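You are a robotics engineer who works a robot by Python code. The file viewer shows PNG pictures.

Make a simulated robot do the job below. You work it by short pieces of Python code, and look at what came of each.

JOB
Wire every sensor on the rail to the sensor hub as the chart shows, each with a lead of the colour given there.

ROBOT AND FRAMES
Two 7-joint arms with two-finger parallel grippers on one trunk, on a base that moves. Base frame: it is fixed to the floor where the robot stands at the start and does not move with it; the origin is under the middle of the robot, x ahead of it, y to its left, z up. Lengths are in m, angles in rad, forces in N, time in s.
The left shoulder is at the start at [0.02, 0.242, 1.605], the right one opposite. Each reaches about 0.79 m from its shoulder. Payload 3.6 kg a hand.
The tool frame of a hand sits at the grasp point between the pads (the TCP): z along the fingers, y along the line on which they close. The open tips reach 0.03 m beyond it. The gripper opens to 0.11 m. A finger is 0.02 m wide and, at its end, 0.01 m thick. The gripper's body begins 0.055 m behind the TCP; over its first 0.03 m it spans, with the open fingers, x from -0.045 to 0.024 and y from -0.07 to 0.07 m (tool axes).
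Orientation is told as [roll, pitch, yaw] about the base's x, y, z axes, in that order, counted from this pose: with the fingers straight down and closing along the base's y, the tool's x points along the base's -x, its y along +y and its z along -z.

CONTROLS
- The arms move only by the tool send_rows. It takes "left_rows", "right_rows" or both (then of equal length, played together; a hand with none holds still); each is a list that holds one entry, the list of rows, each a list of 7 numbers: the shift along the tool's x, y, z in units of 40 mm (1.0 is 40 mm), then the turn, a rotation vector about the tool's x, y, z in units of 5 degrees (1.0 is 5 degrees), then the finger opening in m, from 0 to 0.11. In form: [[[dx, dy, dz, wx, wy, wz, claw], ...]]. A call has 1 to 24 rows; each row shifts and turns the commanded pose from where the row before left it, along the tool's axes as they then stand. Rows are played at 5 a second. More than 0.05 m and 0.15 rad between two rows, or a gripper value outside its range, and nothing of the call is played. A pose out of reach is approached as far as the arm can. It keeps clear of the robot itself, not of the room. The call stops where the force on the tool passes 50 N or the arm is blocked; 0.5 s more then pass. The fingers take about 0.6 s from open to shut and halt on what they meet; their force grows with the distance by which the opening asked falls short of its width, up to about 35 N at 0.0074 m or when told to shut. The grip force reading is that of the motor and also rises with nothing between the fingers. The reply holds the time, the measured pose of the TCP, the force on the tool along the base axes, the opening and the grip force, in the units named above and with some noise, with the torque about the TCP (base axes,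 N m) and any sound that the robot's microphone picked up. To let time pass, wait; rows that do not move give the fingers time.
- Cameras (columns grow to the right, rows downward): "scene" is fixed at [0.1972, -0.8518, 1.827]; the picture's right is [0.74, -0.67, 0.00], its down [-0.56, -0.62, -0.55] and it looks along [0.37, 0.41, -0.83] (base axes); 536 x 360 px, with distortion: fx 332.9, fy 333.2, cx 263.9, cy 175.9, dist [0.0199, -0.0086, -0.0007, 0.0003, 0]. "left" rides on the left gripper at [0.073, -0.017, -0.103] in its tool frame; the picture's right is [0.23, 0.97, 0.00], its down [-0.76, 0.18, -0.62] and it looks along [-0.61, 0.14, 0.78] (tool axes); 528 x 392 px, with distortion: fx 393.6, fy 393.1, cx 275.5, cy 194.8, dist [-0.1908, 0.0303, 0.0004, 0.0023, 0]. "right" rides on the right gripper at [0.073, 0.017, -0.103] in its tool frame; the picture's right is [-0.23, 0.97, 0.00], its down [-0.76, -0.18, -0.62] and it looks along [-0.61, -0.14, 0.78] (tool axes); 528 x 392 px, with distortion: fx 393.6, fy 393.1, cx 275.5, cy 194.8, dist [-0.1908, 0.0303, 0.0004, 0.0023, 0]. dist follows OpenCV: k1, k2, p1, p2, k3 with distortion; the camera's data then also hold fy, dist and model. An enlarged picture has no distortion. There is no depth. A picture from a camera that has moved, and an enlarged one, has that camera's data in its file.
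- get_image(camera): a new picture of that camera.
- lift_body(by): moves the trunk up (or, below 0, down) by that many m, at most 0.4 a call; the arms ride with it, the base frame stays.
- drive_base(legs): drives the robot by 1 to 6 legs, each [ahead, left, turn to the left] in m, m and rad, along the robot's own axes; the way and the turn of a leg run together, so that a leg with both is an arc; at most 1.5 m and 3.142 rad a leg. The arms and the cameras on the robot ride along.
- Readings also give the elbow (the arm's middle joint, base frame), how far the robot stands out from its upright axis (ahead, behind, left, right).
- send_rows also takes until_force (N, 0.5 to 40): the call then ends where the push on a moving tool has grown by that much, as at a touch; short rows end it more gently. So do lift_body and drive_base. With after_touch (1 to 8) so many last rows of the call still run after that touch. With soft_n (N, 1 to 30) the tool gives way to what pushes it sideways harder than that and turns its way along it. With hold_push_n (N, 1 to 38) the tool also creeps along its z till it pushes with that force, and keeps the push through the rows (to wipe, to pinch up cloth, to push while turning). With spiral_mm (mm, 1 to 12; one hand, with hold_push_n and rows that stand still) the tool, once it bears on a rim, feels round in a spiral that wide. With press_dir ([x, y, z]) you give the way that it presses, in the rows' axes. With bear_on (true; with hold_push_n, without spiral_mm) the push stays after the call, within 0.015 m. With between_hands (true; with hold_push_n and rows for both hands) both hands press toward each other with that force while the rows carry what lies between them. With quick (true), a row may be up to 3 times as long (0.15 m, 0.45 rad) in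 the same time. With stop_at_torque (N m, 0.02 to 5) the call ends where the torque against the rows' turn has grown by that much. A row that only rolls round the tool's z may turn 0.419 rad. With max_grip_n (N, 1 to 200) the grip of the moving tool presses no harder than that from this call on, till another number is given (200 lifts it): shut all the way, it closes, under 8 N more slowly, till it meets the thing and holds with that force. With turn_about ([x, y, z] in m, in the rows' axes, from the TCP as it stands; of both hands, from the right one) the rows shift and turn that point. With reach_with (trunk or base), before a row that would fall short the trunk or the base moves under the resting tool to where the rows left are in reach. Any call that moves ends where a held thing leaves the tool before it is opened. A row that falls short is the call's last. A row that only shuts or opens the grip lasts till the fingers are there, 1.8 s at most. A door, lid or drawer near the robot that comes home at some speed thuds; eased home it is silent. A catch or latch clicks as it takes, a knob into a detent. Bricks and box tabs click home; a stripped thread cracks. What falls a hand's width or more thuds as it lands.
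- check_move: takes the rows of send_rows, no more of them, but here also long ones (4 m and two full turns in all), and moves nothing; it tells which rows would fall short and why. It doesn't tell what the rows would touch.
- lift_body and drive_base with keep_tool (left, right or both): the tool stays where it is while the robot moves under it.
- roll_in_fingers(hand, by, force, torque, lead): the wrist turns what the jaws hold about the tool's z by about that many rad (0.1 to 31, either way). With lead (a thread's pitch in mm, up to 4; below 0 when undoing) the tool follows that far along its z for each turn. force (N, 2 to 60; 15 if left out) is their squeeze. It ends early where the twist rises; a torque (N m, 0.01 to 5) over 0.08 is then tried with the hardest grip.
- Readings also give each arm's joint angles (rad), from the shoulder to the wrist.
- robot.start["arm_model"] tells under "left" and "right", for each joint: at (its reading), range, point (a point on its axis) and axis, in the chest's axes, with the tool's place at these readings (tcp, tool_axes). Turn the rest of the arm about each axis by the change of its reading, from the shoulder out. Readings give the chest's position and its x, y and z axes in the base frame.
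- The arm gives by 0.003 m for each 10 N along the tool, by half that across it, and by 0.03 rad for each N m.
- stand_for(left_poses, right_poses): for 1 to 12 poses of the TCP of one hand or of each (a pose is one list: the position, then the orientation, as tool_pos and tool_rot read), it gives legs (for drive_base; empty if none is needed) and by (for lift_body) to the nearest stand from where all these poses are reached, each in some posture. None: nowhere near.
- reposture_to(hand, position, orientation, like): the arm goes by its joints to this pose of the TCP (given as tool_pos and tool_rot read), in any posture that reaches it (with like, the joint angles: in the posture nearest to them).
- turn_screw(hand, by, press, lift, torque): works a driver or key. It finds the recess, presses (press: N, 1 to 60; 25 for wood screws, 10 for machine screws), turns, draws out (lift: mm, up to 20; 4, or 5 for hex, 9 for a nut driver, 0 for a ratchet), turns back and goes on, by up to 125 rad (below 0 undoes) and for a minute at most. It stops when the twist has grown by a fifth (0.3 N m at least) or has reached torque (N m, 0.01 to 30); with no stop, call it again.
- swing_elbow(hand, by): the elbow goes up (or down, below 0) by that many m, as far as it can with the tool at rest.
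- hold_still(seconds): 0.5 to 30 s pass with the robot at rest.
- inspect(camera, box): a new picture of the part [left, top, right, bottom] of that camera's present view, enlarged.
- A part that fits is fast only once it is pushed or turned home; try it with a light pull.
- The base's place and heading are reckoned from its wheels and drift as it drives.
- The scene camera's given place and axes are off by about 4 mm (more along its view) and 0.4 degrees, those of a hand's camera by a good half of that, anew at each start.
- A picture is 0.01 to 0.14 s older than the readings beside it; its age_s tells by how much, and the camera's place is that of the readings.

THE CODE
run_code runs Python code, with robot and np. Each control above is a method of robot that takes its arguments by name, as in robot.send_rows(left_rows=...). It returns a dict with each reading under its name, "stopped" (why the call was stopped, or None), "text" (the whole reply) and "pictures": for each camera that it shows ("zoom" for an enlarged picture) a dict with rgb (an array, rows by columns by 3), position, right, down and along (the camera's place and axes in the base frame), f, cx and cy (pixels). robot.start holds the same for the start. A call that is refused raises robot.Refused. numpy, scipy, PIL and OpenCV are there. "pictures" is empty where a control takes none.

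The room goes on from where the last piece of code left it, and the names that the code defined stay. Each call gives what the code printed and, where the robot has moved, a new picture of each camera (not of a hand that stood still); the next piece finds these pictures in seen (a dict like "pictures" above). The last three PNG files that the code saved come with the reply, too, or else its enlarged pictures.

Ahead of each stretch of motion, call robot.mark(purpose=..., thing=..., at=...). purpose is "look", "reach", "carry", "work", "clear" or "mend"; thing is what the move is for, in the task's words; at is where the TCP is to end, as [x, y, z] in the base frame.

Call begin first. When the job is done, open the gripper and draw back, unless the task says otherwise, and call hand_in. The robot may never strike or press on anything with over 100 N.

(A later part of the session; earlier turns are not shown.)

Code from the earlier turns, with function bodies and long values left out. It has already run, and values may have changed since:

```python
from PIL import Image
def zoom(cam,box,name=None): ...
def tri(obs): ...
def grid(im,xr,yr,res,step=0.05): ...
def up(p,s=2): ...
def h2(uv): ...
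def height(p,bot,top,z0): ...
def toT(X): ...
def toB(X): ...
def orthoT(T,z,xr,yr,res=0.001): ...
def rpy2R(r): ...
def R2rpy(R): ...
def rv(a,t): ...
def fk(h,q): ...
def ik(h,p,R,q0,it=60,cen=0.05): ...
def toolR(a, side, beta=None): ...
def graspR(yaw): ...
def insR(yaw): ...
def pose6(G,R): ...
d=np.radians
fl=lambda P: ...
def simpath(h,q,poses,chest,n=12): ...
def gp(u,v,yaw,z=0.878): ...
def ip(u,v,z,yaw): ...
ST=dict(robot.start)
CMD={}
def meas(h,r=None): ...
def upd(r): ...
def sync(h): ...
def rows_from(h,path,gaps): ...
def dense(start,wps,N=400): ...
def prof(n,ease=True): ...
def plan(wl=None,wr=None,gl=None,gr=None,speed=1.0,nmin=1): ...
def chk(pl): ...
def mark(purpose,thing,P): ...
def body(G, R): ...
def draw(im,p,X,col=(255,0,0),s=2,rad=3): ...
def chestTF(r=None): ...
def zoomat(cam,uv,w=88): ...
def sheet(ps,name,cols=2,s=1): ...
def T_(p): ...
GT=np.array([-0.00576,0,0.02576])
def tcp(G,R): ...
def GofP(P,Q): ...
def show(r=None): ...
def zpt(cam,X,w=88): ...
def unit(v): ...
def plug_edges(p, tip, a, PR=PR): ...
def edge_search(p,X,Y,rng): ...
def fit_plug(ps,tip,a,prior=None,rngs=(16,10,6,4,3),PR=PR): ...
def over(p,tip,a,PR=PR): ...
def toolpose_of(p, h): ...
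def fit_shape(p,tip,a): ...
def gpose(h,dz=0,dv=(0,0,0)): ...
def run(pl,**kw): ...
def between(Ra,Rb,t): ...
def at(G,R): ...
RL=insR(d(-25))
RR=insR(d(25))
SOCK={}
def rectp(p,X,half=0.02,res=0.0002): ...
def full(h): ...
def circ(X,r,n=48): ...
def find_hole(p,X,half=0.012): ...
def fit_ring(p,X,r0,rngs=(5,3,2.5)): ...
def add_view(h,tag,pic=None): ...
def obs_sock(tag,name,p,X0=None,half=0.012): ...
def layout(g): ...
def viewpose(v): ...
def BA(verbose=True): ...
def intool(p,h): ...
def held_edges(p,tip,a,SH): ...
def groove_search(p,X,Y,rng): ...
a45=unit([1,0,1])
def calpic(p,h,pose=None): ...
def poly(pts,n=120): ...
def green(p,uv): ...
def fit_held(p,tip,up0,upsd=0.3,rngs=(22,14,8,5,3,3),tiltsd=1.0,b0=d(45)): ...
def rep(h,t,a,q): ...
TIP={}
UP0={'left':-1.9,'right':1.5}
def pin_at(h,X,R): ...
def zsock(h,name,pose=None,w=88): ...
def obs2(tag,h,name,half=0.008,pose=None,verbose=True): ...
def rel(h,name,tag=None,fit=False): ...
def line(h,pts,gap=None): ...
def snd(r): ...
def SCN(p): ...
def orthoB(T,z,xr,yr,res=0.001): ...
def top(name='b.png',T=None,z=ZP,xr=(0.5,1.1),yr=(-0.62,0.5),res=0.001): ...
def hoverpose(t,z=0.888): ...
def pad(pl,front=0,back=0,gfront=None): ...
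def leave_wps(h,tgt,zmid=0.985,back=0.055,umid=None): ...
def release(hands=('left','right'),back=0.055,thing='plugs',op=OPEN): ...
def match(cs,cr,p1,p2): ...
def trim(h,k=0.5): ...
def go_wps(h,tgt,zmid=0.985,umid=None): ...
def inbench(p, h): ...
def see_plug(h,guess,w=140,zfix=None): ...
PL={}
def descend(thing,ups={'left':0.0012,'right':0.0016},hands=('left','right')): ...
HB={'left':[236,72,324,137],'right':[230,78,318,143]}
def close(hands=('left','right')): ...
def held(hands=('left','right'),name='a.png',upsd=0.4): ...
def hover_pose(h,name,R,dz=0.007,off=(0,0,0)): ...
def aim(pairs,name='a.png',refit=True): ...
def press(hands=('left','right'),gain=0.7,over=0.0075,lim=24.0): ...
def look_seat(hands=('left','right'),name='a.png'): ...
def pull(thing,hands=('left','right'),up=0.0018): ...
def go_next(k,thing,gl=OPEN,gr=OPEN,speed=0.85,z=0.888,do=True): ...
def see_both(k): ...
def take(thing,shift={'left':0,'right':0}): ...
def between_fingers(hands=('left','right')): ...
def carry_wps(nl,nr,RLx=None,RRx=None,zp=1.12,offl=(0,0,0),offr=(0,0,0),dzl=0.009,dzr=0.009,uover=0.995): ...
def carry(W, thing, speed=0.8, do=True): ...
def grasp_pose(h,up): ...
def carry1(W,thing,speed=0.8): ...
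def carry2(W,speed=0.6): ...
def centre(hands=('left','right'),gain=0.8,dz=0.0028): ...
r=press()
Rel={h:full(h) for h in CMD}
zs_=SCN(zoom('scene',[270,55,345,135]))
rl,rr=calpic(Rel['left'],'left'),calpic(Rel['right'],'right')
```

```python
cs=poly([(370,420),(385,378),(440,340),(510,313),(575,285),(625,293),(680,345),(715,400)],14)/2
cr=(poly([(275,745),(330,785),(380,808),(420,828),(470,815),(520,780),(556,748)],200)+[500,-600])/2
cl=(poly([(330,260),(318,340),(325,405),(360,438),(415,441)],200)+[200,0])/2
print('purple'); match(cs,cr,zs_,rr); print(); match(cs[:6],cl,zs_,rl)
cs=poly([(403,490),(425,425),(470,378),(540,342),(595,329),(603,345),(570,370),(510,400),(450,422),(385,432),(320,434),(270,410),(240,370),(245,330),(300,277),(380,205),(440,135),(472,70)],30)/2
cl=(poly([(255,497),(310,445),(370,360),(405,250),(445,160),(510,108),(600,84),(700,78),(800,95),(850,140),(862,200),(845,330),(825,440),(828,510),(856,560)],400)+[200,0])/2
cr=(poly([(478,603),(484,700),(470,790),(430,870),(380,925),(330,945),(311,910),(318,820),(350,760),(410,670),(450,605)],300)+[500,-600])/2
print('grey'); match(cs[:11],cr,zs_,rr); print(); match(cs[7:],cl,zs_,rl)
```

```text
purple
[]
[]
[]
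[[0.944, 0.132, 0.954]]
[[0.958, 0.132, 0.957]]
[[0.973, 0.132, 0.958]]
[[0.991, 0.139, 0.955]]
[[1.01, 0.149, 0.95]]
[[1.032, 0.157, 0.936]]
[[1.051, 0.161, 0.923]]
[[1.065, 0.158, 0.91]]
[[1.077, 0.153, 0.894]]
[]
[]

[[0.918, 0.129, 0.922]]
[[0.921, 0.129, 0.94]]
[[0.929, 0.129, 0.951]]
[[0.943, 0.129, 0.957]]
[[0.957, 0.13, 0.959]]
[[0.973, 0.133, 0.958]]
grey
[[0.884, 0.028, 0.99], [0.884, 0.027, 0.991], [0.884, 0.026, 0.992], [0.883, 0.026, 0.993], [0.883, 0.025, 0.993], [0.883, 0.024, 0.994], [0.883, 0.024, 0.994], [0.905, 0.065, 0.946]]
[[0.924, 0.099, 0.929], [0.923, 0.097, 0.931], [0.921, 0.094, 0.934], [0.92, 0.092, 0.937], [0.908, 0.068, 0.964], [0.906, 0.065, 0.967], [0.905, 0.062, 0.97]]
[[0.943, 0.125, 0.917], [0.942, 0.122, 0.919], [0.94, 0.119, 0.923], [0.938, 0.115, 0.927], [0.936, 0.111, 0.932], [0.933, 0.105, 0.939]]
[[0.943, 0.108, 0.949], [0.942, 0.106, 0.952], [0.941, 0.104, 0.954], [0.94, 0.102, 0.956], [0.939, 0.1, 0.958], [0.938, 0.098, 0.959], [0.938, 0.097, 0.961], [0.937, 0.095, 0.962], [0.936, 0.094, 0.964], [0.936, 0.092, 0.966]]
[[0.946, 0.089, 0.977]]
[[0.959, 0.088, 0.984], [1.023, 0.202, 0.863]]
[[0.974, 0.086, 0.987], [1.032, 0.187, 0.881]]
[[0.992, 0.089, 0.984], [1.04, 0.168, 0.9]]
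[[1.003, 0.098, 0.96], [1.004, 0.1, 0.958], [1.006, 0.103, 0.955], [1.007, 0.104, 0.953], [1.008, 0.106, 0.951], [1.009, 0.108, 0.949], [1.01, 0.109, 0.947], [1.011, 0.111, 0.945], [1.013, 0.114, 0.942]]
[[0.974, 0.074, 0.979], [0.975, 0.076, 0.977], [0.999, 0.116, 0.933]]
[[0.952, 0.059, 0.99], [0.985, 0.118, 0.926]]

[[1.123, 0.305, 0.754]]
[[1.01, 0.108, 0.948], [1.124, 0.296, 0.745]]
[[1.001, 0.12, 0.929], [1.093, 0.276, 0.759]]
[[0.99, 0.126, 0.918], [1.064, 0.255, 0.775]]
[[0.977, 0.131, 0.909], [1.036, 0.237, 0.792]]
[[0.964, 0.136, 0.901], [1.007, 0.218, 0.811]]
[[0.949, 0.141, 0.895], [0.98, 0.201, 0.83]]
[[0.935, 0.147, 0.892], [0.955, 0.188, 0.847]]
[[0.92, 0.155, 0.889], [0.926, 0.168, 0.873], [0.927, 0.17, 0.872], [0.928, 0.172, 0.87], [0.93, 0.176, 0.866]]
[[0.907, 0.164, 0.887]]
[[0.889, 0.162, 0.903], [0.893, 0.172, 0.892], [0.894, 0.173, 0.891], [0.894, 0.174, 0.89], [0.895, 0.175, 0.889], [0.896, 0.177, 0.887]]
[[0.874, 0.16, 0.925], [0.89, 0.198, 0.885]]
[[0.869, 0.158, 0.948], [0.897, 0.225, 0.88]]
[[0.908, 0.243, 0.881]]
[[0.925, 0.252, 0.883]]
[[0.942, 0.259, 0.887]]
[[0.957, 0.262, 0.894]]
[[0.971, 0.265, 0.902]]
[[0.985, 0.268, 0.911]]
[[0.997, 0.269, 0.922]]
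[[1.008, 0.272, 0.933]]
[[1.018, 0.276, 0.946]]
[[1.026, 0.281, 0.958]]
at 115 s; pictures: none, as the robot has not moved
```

```python
_trim=trim
def trim(h,k=0.15): _trim(h,min(k,0.15))
def resid(h):
    P1,_=meas(h); P2,_=toolpose_of(full(h),h); return (P1+P2)/2-CMD[h][0]
def take(thing,shift={'left':0,'right':0}):
    for h in shift:
        e=resid(h); PL[h]=(PL[h][0]+[shift[h],0,0]+e*[0.8,0.8,0.3],PL[h][1])
    r=descend(thing,ups={'left':0.0016,'right':0.0017}); between_fingers()
    al={h:(TIP[h]-GT)@a45*1000 for h in CMD}
    ok=all(0.0<UP0[h]<3.5 for h in CMD) and 24.8<al['left']<28 and 25.5<al['right']<29.5
    if ok: close(); held(name='b.png')
    return ok
ALONGS={'left':0.0262,'right':0.0275}
print(take('first yellow lead'))
```

```text
left G [0.7824 0.3774 0.8563] err mm [0.3 0.2 0.3] deg [ 0.  -0.  -0.1] F [0.3, -1.5, -0.1] gap 0.0258 0.0 q [ 1.42  0.68 -2.08  1.64  1.65 -2.05  0.3 ] el [0.65 0.42 1.19]
right G [ 0.7777 -0.3055  0.8567] err mm [-1.6  0.3  1.6] deg [-0.1  0.   0.3] F [-0.1, 1.1, 3.3] gap 0.0256 0.1 q [ 1.5   0.46 -2.2   1.6   1.82 -2.02  0.43] el [ 0.68 -0.36  1.2 ]
t 116.5 stopped None chest [0.381 0.005 1.263]
left tip [13.05 -0.12 42.27] beta 44.95 -0.3 q [0.97] along 24.98 up 1.62
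right tip [15.17  0.21 44.82] beta 45.05 0.28 q [0.98] along 28.28 up 1.32
[(0.0126, 34.5), (0.0125, 35.0)]
left tip [13.29  0.08 41.68] beta 45.93 0.04 q 0.8 along 24.73 up 2.21
right tip [15.55 -0.06 44.81] beta 45.48 0.28 q 0.91 along 28.54 up 1.6
True
at 118 s; pictures: scene, right, left, a.png, b.png
```

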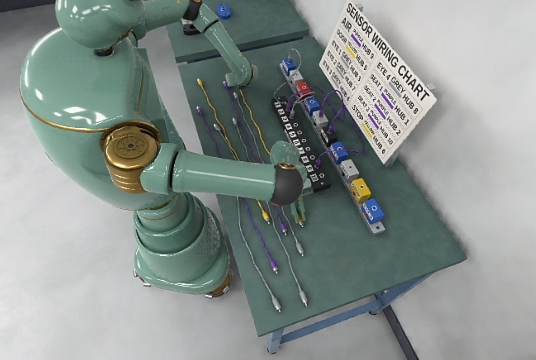

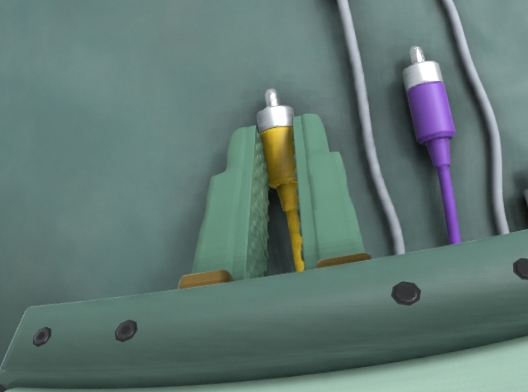

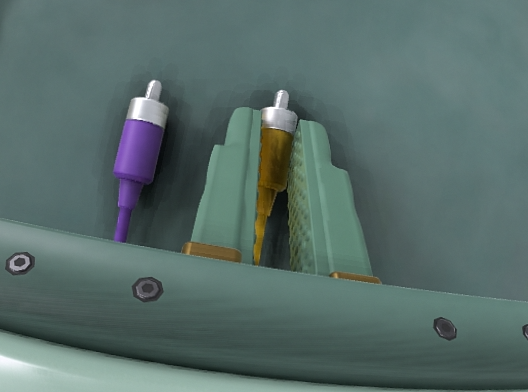

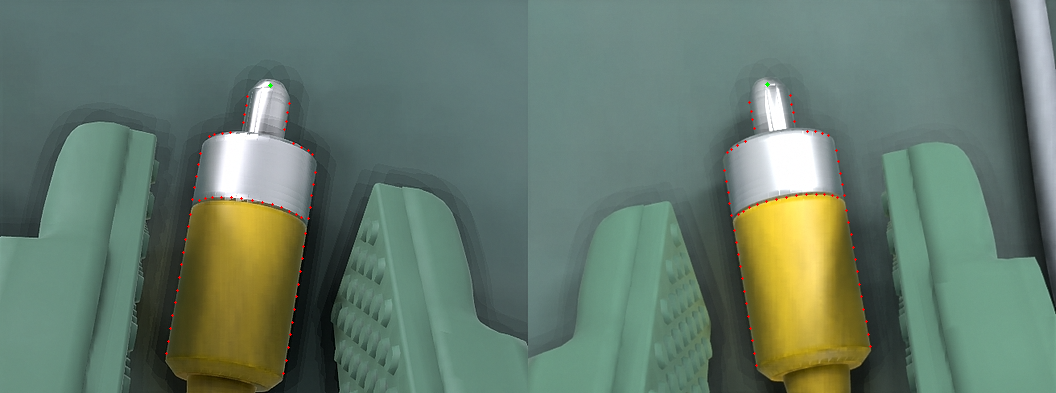

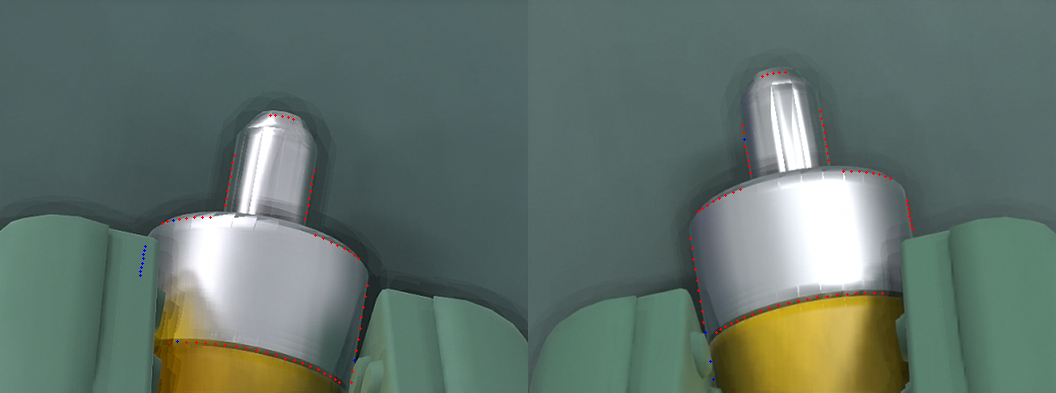

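```python
def carry_wps(nl,nr,RLx=None,RRx=None,zp=1.17,offl=(0,0,0),offr=(0,0,0),dzl=0.008,dzr=0.008,uover=0.995):
    RLx=RL if RLx is None else RLx; RRx=RR if RRx is None else RRx
    vl,vr=SOCK[nl][1],SOCK[nr][1]; c=(vl+vr)/2; half=max((vl-vr)/2+0.01,0.09); W={}
    for h,n,Rx,sg,off,dz in(('left',nl,RLx,1,offl,dzl),('right',nr,RRx,-1,offr,dzr)):
        P,Q=CMD[h]; g=GofP(P,Q); v=c+sg*half; S=SOCK[n]; hub=n.startswith('H')
        w=[at(g+[0,-sg*0.008,0.05],Q),at((0.6*g[0]+0.4*0.83,0.45*g[1]+0.55*(v+sg*0.03),1.06),between(Q,Rx,0.55)),at((0.865,v+sg*0.015,zp-0.01),between(Q,Rx,0.92)),at((0.94,v+sg*0.005,zp),Rx),at((uover,v,zp-0.035),Rx)]
        if hub: w+=[at((uover-0.025,0.5*(v+S[1]),1.025),Rx),hover_pose(h,n,Rx,dz+0.025,off)]
        else: w+=[at((S[0],0.3*v+0.7*S[1],1.03),Rx),hover_pose(h,n,Rx,dz+0.025,off)]
        W[h]=w+[hover_pose(h,n,Rx,dz,off)]
    return W
W=carry_wps('DOOR','H5')
if carry1(W,'yellow lead for DOOR and hub 5',0.85):
    Mid={h:full(h) for h in CMD}; sheet([Mid['left'],Mid['right']],'c.png')
    if carry2(W,0.7):
        aim([('left','DOOR'),('right','H5')])
        Image.fromarray(up(zoom('scene',[240,30,400,200]))).save('b.png')
```

```text
n 18 every row is in reach
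left G [0.8647 0.2118 1.1589] err mm [-0.3 -1.1 -1.1] deg [ 0.2 -0.1  0. ] F [0.2, 0.2, 0.1] gap 0.0126 34.8 q [ 1.81  1.08 -1.52  2.13  1.68 -1.36  0.98] el [0.57 0.51 1.29]
right G [ 0.8627 -0.0141  1.1606] err mm [-2.3  1.3  0.6] deg [ 0.1 -0.1  0.2] F [-0.1, -0.6, 0.1] gap 0.0125 35.0 q [ 1.93  0.48 -1.66  1.97  1.59 -1.42  1.48] el [ 0.68 -0.36  1.34]
t 121.6 stopped None chest [0.381 0.005 1.263]
[]
n 18 every row is in reach
left G [1.0055 0.1874 0.951 ] err mm [-1.3  0.5  1.1] deg [ 0.1 -0.1  0. ] F [0.5, 0.6, -0.1] gap 0.0126 35.3 q [ 1.32  0.71 -1.57  1.44  1.1  -0.7   0.77] el [0.64 0.43 1.18]
right G [0.9148 0.0111 0.9178] err mm [-0.   0.8  0.3] deg [-0.1  0.1  0. ] F [-0.3, 0.0, -0.8] gap 0.0125 35.3 q [ 1.3   0.34 -1.74  1.6   0.73 -1.07  1.55] el [ 0.68 -0.32  1.16]
t 126.7 stopped None chest [0.381 0.004 1.266]
[]
left tip [12.98  0.14 41.97] beta 45.28 0.12 q 0.47 along 24.71 up 1.79
left DOOR socket - pin mm [ 0.59  0.7  -9.6 ] q 0.86 0.9 | by readings [ 0.6 -0.1 -9.6] | by cmd [ 0.  0. -8.]
right tip [15.48 -0.3  44.97] beta 45.26 0.02 q 0.44 along 28.6 up 1.43
right H5 socket - pin mm [-0.08  0.52 -9.51] q 0.89 0.9 | by readings [-0.5  0.  -8.9] | by cmd [-0.  0. -8.]
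at 127 s; pictures: scene, right, left, c.png, a.png, b.png
```

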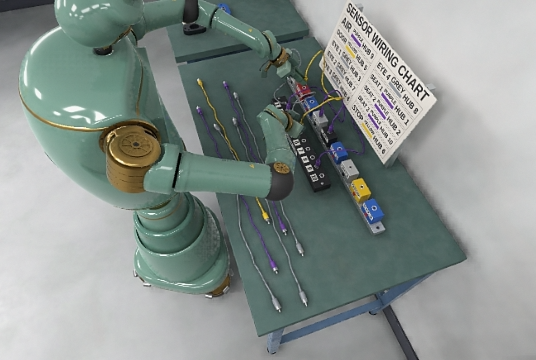

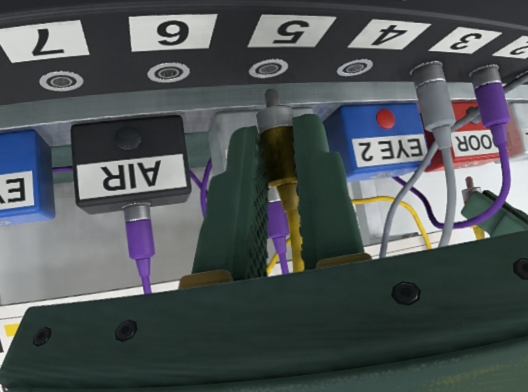

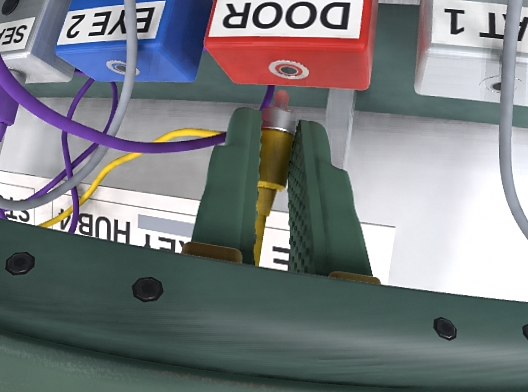

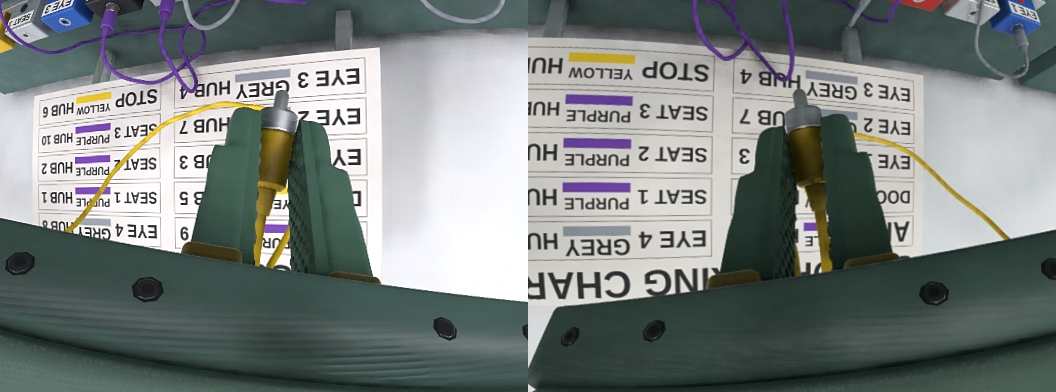

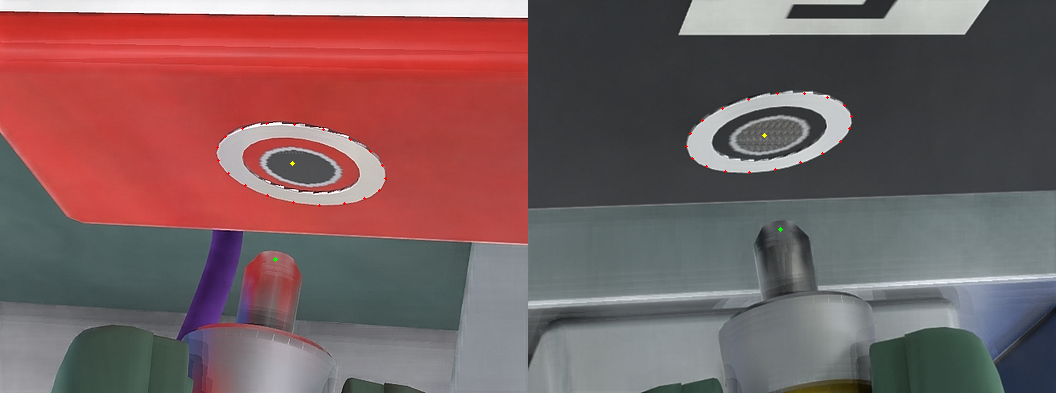

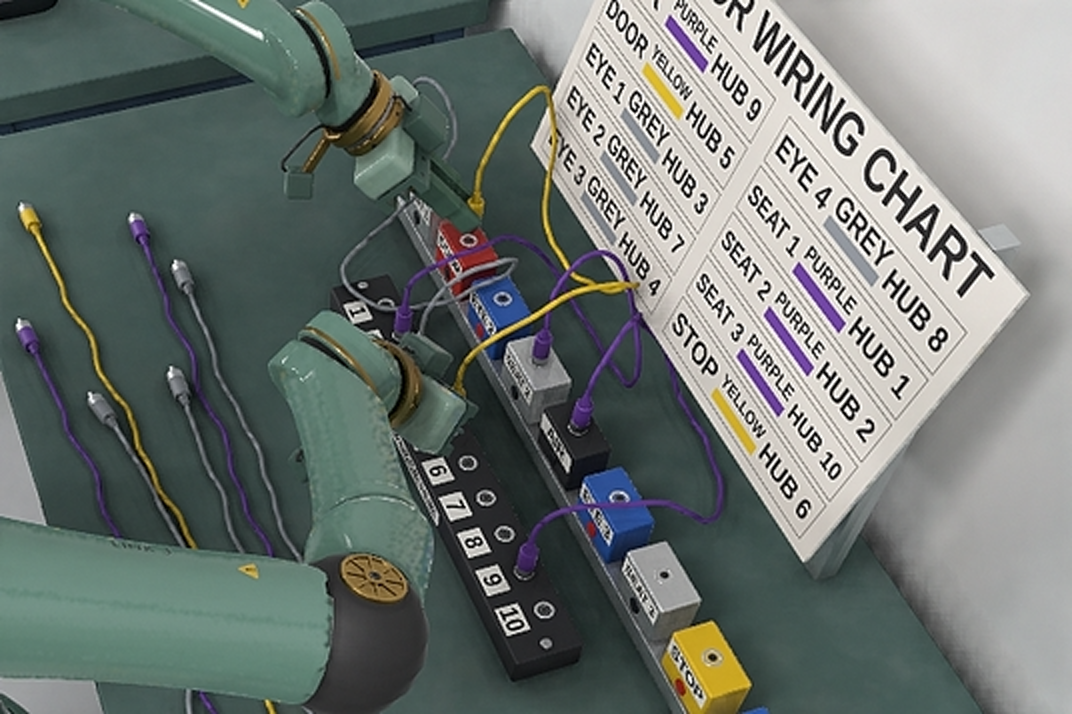

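```python
def nsnap(r): return sum(l.count('snap') for l in snd(r))
mark('work','plugs into DOOR and hub 5',CMD['left'][0]-[0,0,0.0185])
r=press(gain=0.5,over=0.007); look_seat(name='b.png'); ok=False
if nsnap(r)==2:
    ok=pull('plugs in DOOR and hub 5',up=0.0013); look_seat()
```

```text
left G [1.0048 0.188  0.9328] err mm [-2.6  0.7  8.1] deg [-0.1 -1.   0.2] F [-2.9, 5.6, 16.1] gap 0.0126 35.4 q [ 1.27  0.69 -1.56  1.39  1.04 -0.64  0.76] el [0.64 0.42 1.17]
right G [0.9142 0.01   0.8995] err mm [-0.8 -0.6  7. ] deg [ 0.1 -0.9  0. ] F [0.5, -1.6, 11.7] gap 0.0125 35.1 q [ 1.25  0.33 -1.74  1.55  0.65 -1.03  1.56] el [ 0.68 -0.31  1.14]
t 129.7 stopped None chest [0.377 0.003 1.267]
['heard: snap, snap']
left pull [-2.25, 2.65, 3.32] rise mm 0.4
right pull [0.08, 0.1, -2.42] rise mm 0.6
[] holds False
at 131 s; pictures: scene, right, left, b.png, a.png
```

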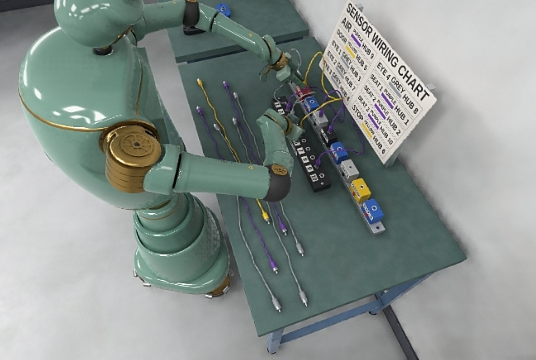

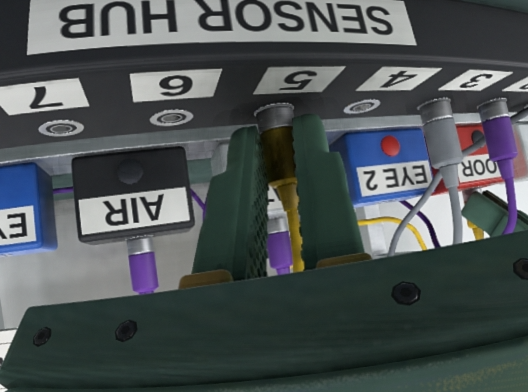

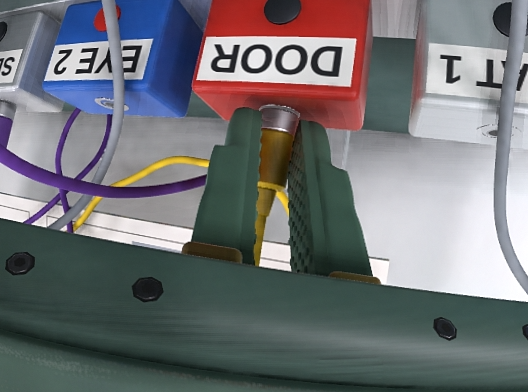

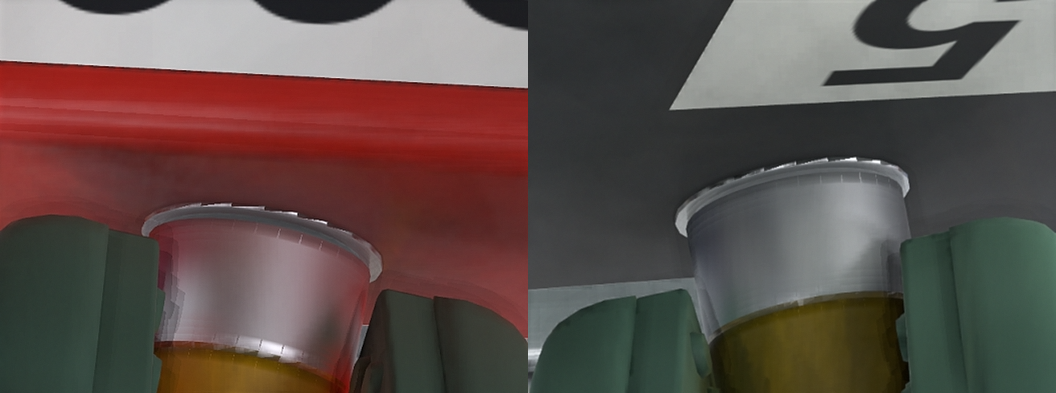

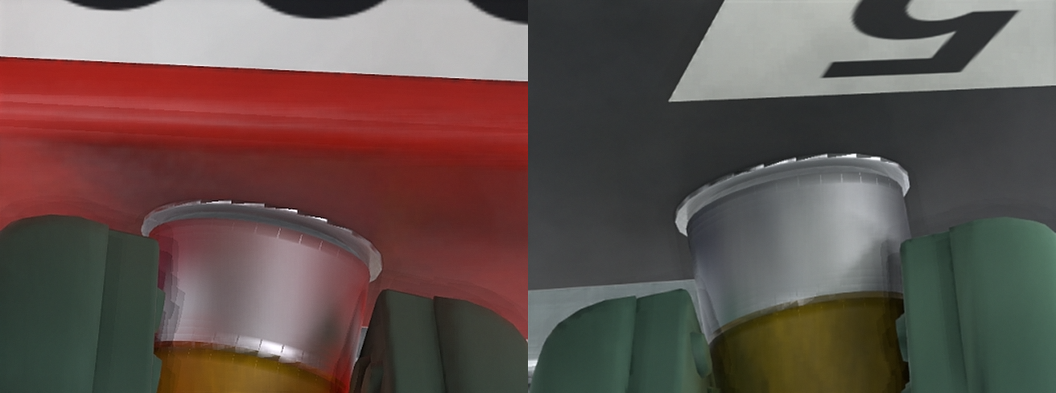

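```python
def pull(thing,hands=('left','right'),target=3.5,F0=None):
    z0={h:meas(h)[0][2] for h in hands}; F={h:(ST[h+'_wrist_force'][2] if F0 is None else F0[h]) for h in hands}; todo=list(hands)
    for k in range(2):
        pl={}
        for h in todo: dz=(F[h]+target)/1700; pl.update(line(h,[[0,0,dz*f] for f in(0.55,0.9,1,1,1)]))
        mark('work','light pull on '+thing,pl[todo[0]][0][-1][0]); r=run(pl); ok=True
        for h in hands:
            F[h]=r[h+'_mean force'][2]; rise=(meas(h)[0][2]-z0[h])*1000; print(h,'pull',r[h+'_mean force'],'rise mm',round(rise,1)); ok&=rise<2.5
        todo=[h for h in hands if F[h]>-1.0]
        if not todo or not ok: break
    ok=ok and not todo; print(snd(r),'holds',ok); return ok
ok=pull('plug in DOOR',('left',),F0={'left':3.3})
if ok:
    release(thing='plugs in DOOR and hub 5')
    Rel={h:full(h) for h in CMD}; sheet([Rel['left'],Rel['right']],'c.png')
    pl=go_next(5,'second grey lead',gl=0.022)
    Image.fromarray(up(zoom('scene',[240,30,400,200]))).save('b.png')
```

```text
left pull [-1.57, 2.42, -6.31] rise mm 0.2
[] holds True
left G [0.9706 0.2022 0.9747] err mm [-1.3 -1.5 -0.8] deg [0.3 0.  0.1] F [-0.1, 0.6, -0.1] gap 0.0256 0.1 q [ 1.32  0.84 -1.54  1.65  1.07 -0.79  0.86] el [0.62 0.46 1.19]
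right G [ 0.8793 -0.0075  0.9415] err mm [-0.3 -1.6  2.1] deg [-0.2 -0.3  0.1] F [0.0, -0.3, 0.5] gap 0.0254 0.1 q [ 1.29  0.44 -1.71  1.82  0.74 -1.22  1.62] el [ 0.67 -0.35  1.15]
t 135.1 stopped None chest [0.382 0.003 1.266]
[]
n 19 every row is in reach
left G [0.7531 0.2919 0.8868] err mm [-1.4 -0.6 -1.2] deg [ 0.1 -0.   0.2] F [-1.0, 0.1, 0.7] gap 0.0218 0.1 q [ 1.55  0.48 -2.19  1.77  1.92 -2.14  0.6 ] el [0.69 0.36 1.22]
right G [ 0.7453 -0.3953  0.8883] err mm [ 2.2 -1.7  0.3] deg [-0.1 -0.   0.1] F [1.0, -0.4, 0.2] gap 0.0254 0.1 q [ 1.56  0.78 -2.2   1.84  1.68 -2.05  0.38] el [ 0.63 -0.44  1.23]
t 139.3 stopped None chest [0.382 0.003 1.267]
[]
left tip [0.7557 0.3172 0.8583] yaw 89.0 [0.98]
right tip [ 0.7401 -0.4189  0.8566] yaw -91.1 [0.92]
at 139 s; pictures: scene, right, left, c.png, a.png, b.png
```

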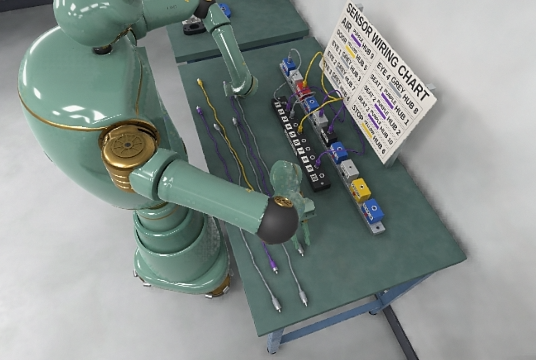

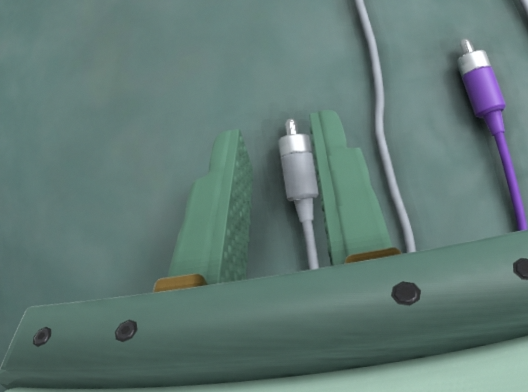

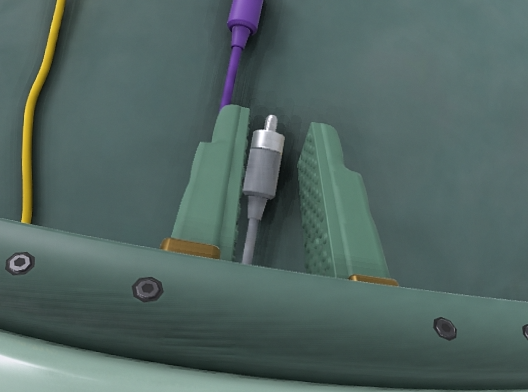

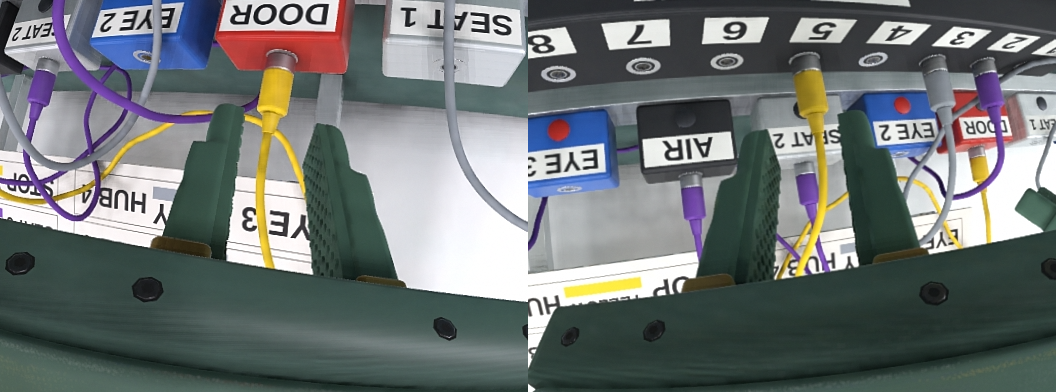

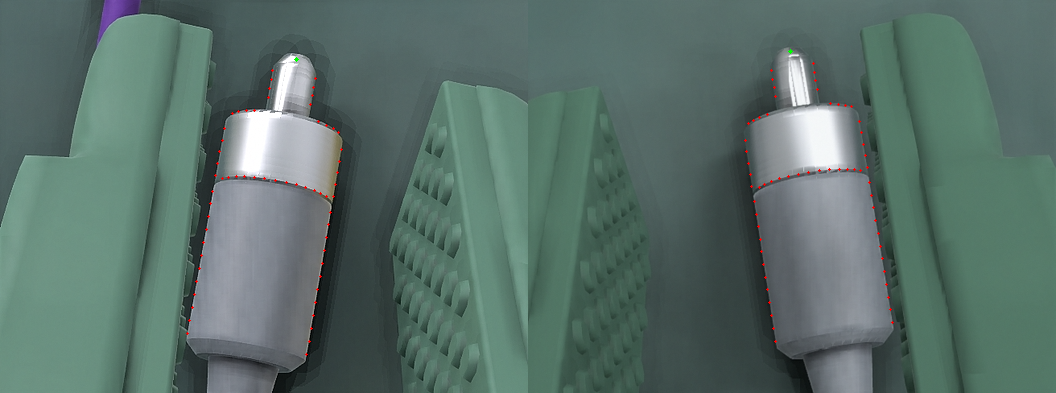

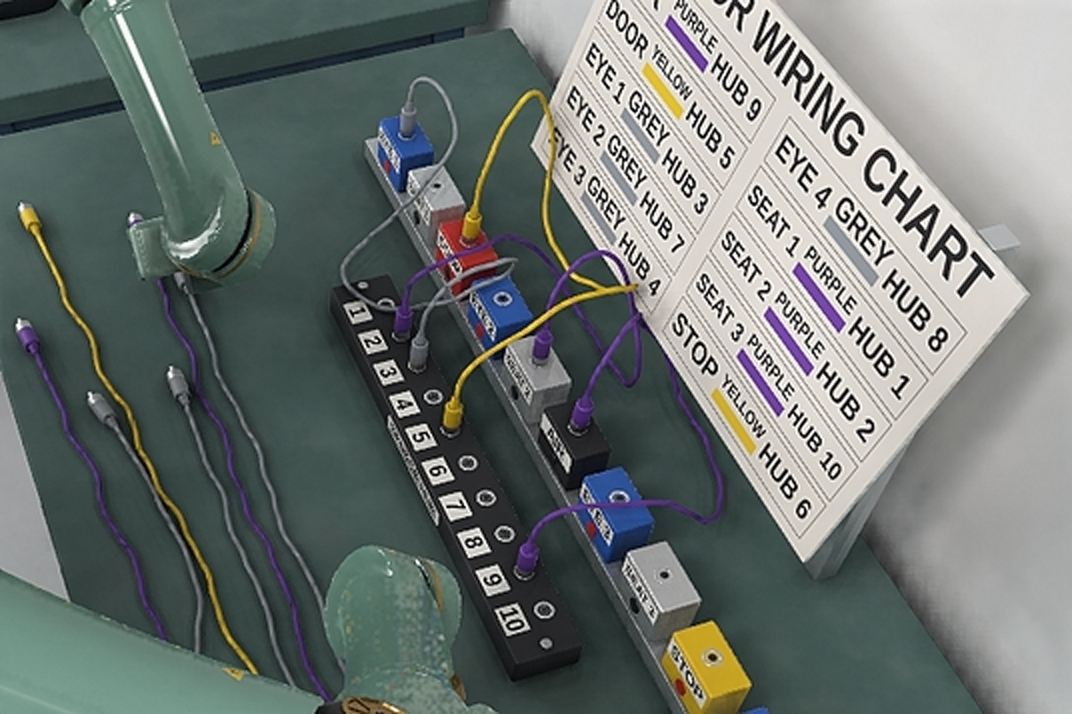

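```python
ALONGS={'left':0.0265,'right':0.0275}
print(take('second grey lead',{'left':0.0005,'right':0}))
```

```text
STOP stopped in row 8 (left hand): the force on the tool changed by as much as was asked; the commanded pose now lies on the row's line, as far along as the tool got
left G [0.7525 0.2911 0.859 ] err mm [-2.3  0.8  0. ] deg [0.2 0.  0.2] F [0.8, 0.5, 4.3] gap 0.0217 0.1 q [ 1.47  0.45 -2.18  1.69  1.85 -2.1   0.56] el [0.69 0.35 1.2 ]
right G [ 0.7427 -0.3916  0.8594] err mm [0.5 0.2 0. ] deg [-0.1  0.   0.2] F [0.0, 0.6, -0.1] gap 0.0254 0.1 q [ 1.48  0.74 -2.19  1.76  1.63 -2.    0.37] el [ 0.64 -0.43  1.21]
t 141.4 stopped stopped in row 8 (left hand): the force on the tool changed by as much as was asked; the commanded pose now lies on the row's line, as far along as the tool got chest [0.382 0.003 1.267]
left tip [12.07  0.59 45.44] beta 44.96 0.01 q [0.97] along 26.52 up -1.31
right tip [12.28  1.1  46.54] beta 44.96 0.08 q [0.94] along 27.45 up -1.94
False
at 141 s; pictures: scene, right, left, a.png
```

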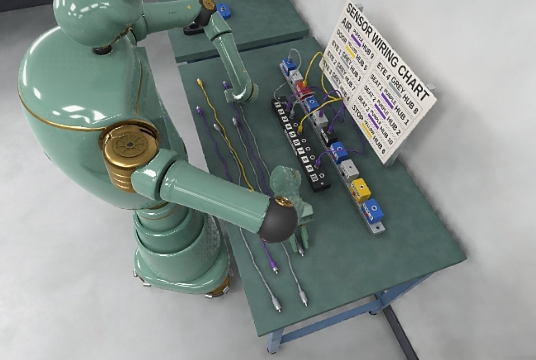

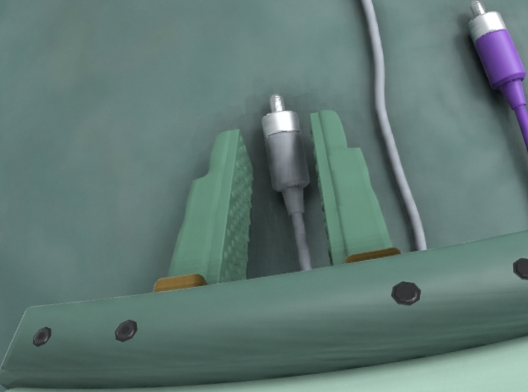

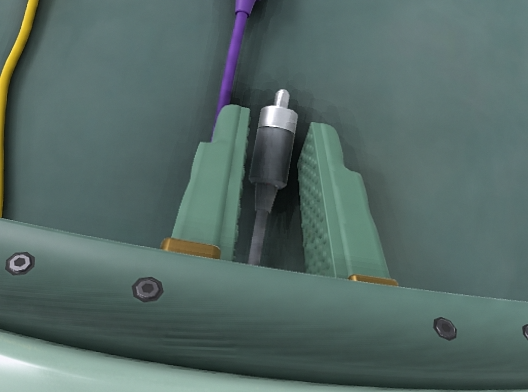

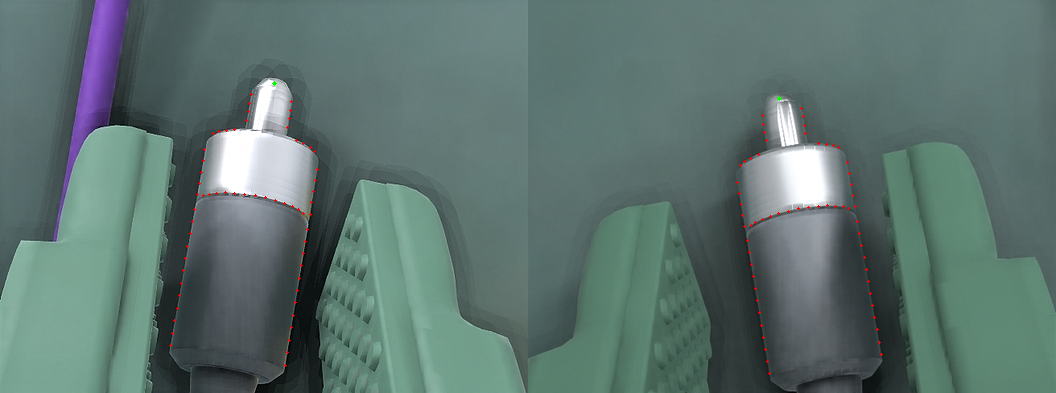

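```python
pl=line('left',[[0.002,0,0.001],[0.004,0,0.001],[0.0045,0,-0.001],[0.0045,0,-0.003],[0.0045,0,-0.003]])
pl.update(line('right',[[0,0,-z] for z in(0.0007,0.0014,0.0022,0.0032,0.0032)]))
r=run(pl,until_force=8); show(); between_fingers()
```

```text
STOP stopped in row 5 (left hand): the force on the tool changed by as much as was asked; the commanded pose now lies on the row's line, as far along as the tool got
left G [0.7572 0.2897 0.8591] err mm [ 0.  -0.6 -0.9] deg [0.2 0.3 0.3] F [0.1, 0.1, 2.9] gap 0.0217 0.4 q [ 1.47  0.44 -2.18  1.66  1.86 -2.1   0.55] el [0.69 0.35 1.2 ]
right G [ 0.7423 -0.393   0.8576] err mm [ 0.1 -1.1  0. ] deg [-0.1  0.   0.2] F [0.7, -0.4, 0.9] gap 0.0254 0.0 q [ 1.48  0.74 -2.19  1.75  1.63 -1.99  0.37] el [ 0.64 -0.43  1.21]
t 142.9 stopped stopped in row 5 (left hand): the force on the tool changed by as much as was asked; the commanded pose now lies on the row's line, as far along as the tool got chest [0.382 0.003 1.267]
left tip [13.45 -1.21 44.05] beta 45.05 2.43 q [0.71] along 26.52 up 0.66
right tip [13.43  1.25 45.25] beta 44.95 0.05 q [0.97] along 27.35 up -0.21
at 143 s; pictures: scene, left, a.png
```

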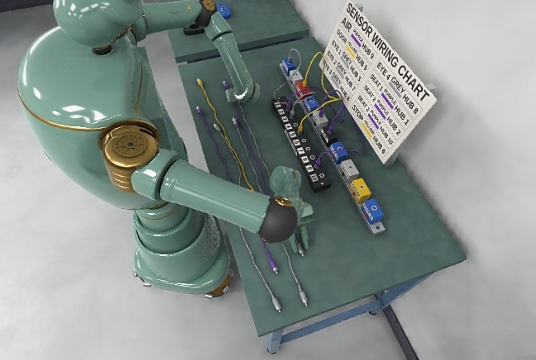

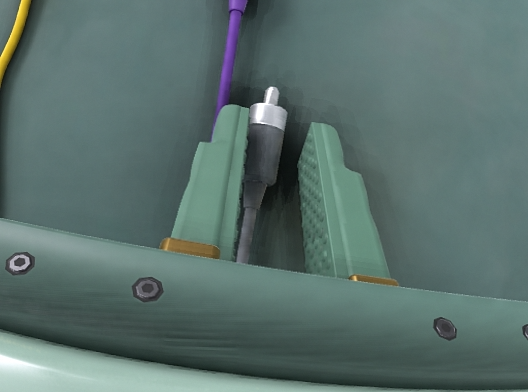

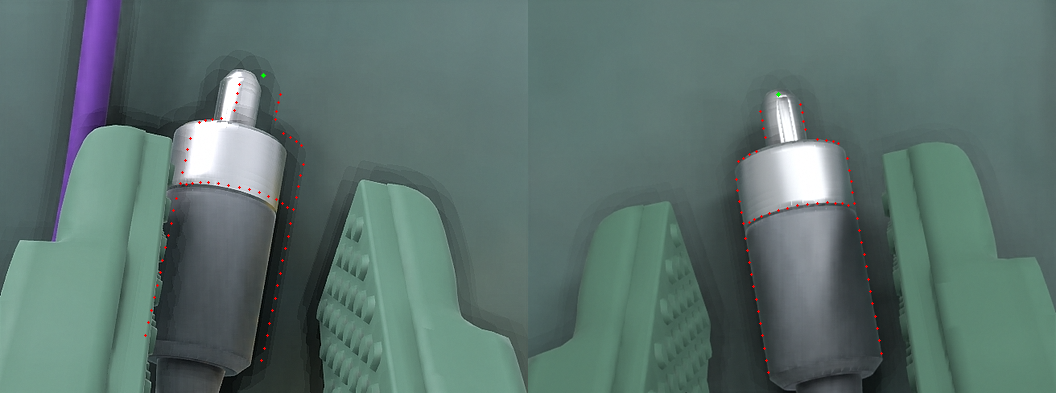

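```python
P,Q=CMD['left']
pts=[[0,0,0.0025],[0.002,0,0.003],[0.005,0,0.003],[0.0055,0,0.001],[0.0055,0,-0.0015],[0.0055,0,-0.0035],[0.0055,0,-0.0035]]
pl={'left':([(P+np.array(p),Q) for p in pts],[0.022,0.0185,0.0185,0.0185,0.0185,0.0185,0.0185])}
pl.update(line('right',[[0,0,-z] for z in(0,0,0,0.0005,0.001,0.0015,0.0015)]))
r=run(pl,until_force=8); show(); between_fingers()
```

```text
left G [0.7632 0.2899 0.8555] err mm [ 0.4 -0.4 -1. ] deg [0.3 0.2 0.3] F [1.3, -0.5, 3.4] gap 0.0188 0.1 q [ 1.46  0.44 -2.17  1.63  1.84 -2.09  0.52] el [0.68 0.35 1.19]
right G [ 0.7432 -0.3925  0.8564] err mm [ 1.  -0.7  0.3] deg [-0.1  0.   0.2] F [-0.7, 0.4, -1.3] gap 0.0254 0.1 q [ 1.47  0.74 -2.19  1.75  1.63 -1.99  0.37] el [ 0.64 -0.43  1.21]
t 144.6 stopped None chest [0.382 0.003 1.267]
left tip [14.08  1.19 43.61] beta 44.96 4.57 q [0.87] along 26.65 up 1.41
right tip [14.05  0.95 44.78] beta 44.95 0.1 q [0.95] along 27.46 up 0.56
at 145 s; pictures: scene, left, a.png
```

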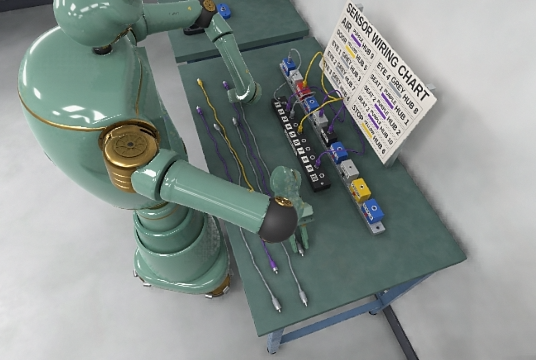

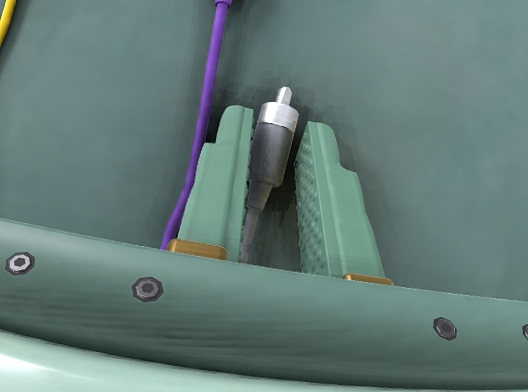

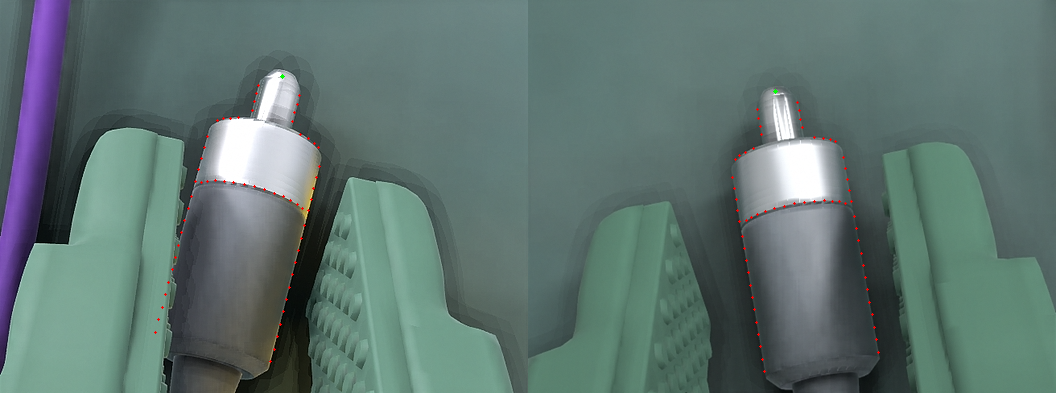

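```python
close(); held(name='b.png')
```

```text
[(0.0126, 35.3), (0.0127, 34.6)]
left tip [14.98  0.13 43.28] beta 46.39 -0.02 q 0.81 along 27.06 up 2.28
right tip [14.16 -0.12 44.21] beta 45.67 0.27 q 0.49 along 27.13 up 1.04
at 146 s; pictures: scene, right, left, b.png
```

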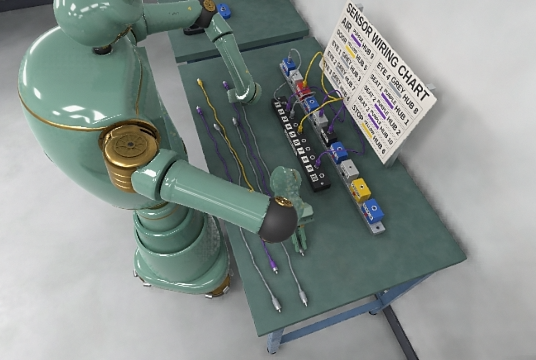

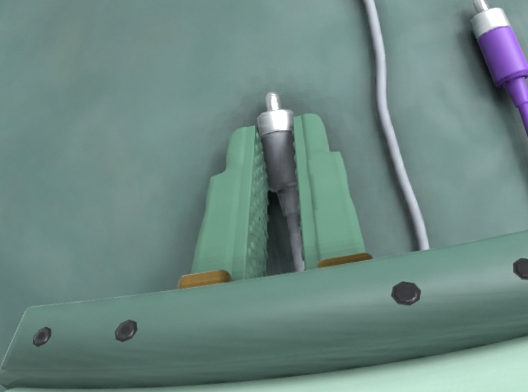

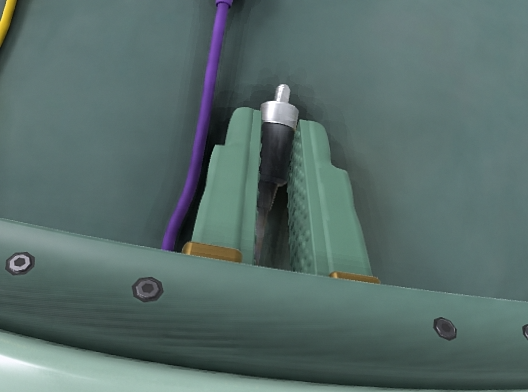

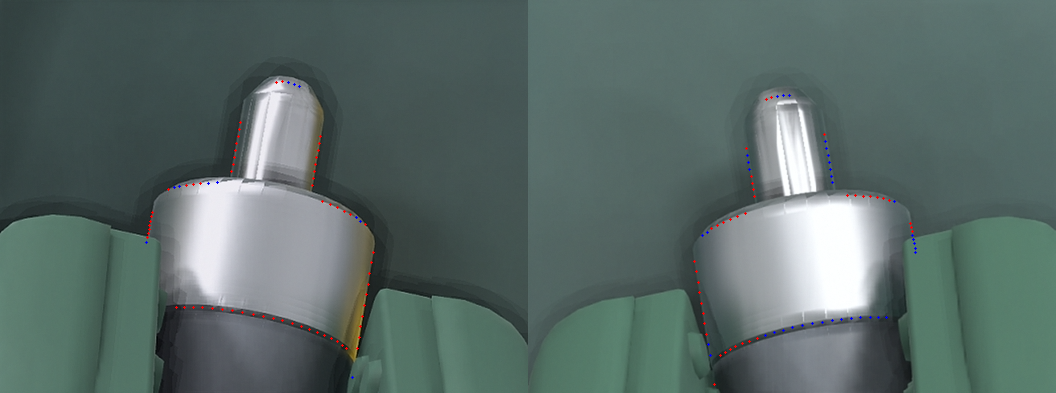

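```python
def held(hands=('left','right'),name='a.png',upsd=0.4):
    ims=[]
    for h in hands:
        p=intool(T_(zoom(h,HB[h])),h); best=None
        for y,rg in((0,(22,14,8,5,3,3)),(-0.0004,(8,5,3,3)),(0.0003,(8,5,3,3))):
            t0=(TIP[h] if best is None else best[0]).copy(); t0[1]=y
            o=fit_held(p,t0,UP0[h],upsd=upsd,rngs=rg)
            if best is None or o[2]>best[2]: best=o
            if best[2]>0.8: break
        t,a,q,im=best; rep(h,t,a,q); TIP[h]=t; ims.append(im)
    sheet(ims,name)
held()
RL5=insR(d(-5))
W=carry_wps('EYE2','H7',RLx=RL5,offl=(-0.004,-0.041,0),dzl=0.005)
W['left'][-3]=at((0.999,0.08,1.05),RL5)
print([np.round(GofP(*w),3) for w in W['left']],[np.round(GofP(*w),3) for w in W['right']])
if carry1(W,'grey lead for EYE 2 and hub 7',0.85):
    if carry2(W,0.65):
        Image.fromarray(up(zoom('scene',[250,40,380,180]))).save('b.png')
```

```text
left tip [14.97  0.13 43.3 ] beta 46.36 -0.02 q 0.84 along 27.06 up 2.26
right tip [14.16 -0.12 44.22] beta 45.66 0.29 q 0.52 along 27.14 up 1.03
[array([0.763, 0.282, 0.906]), array([0.79 , 0.212, 1.06 ]), array([0.865, 0.133, 1.16 ]), array([0.94 , 0.123, 1.17 ]), array([0.995, 0.118, 1.135]), array([0.999, 0.08 , 1.05 ]), array([1.002, 0.067, 0.974]), array([1.002, 0.067, 0.949])] [array([ 0.742, -0.384,  0.906]), array([ 0.777, -0.237,  1.06 ]), array([ 0.865, -0.095,  1.16 ]), array([ 0.94 , -0.085,  1.17 ]), array([ 0.995, -0.08 ,  1.135]), array([ 0.97 , -0.075,  1.025]), array([ 0.913, -0.07 ,  0.941]), array([ 0.913, -0.07 ,  0.916])]
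n 19 every row is in reach
STOP stopped in row 8 (right hand): the held thing left the tool; the commanded pose is now the measured one
left G [0.7703 0.2545 0.9797] err mm [ 1.2 -0.5 -0.3] deg [0.2 0.  0.2] F [0.7, -0.6, -0.6] gap 0.0126 34.9 q [ 1.8   0.62 -2.07  1.98  2.01 -2.01  0.81] el [0.67 0.4  1.29]
right G [ 0.7489 -0.3396  0.9788] err mm [-0.6 -2.4  2.1] deg [-0.3  0.1  0. ] F [0.0, 0.0, 0.4] gap 0.0 24.3 q [ 1.79  0.93 -2.07  2.08  1.89 -2.    0.55] el [ 0.61 -0.47  1.28]
t 147.7 stopped stopped in row 8 (right hand): the held thing left the tool; the commanded pose is now the measured one chest [0.381 0.003 1.267]
[]
at 148 s; pictures: scene, right, left, a.png
```

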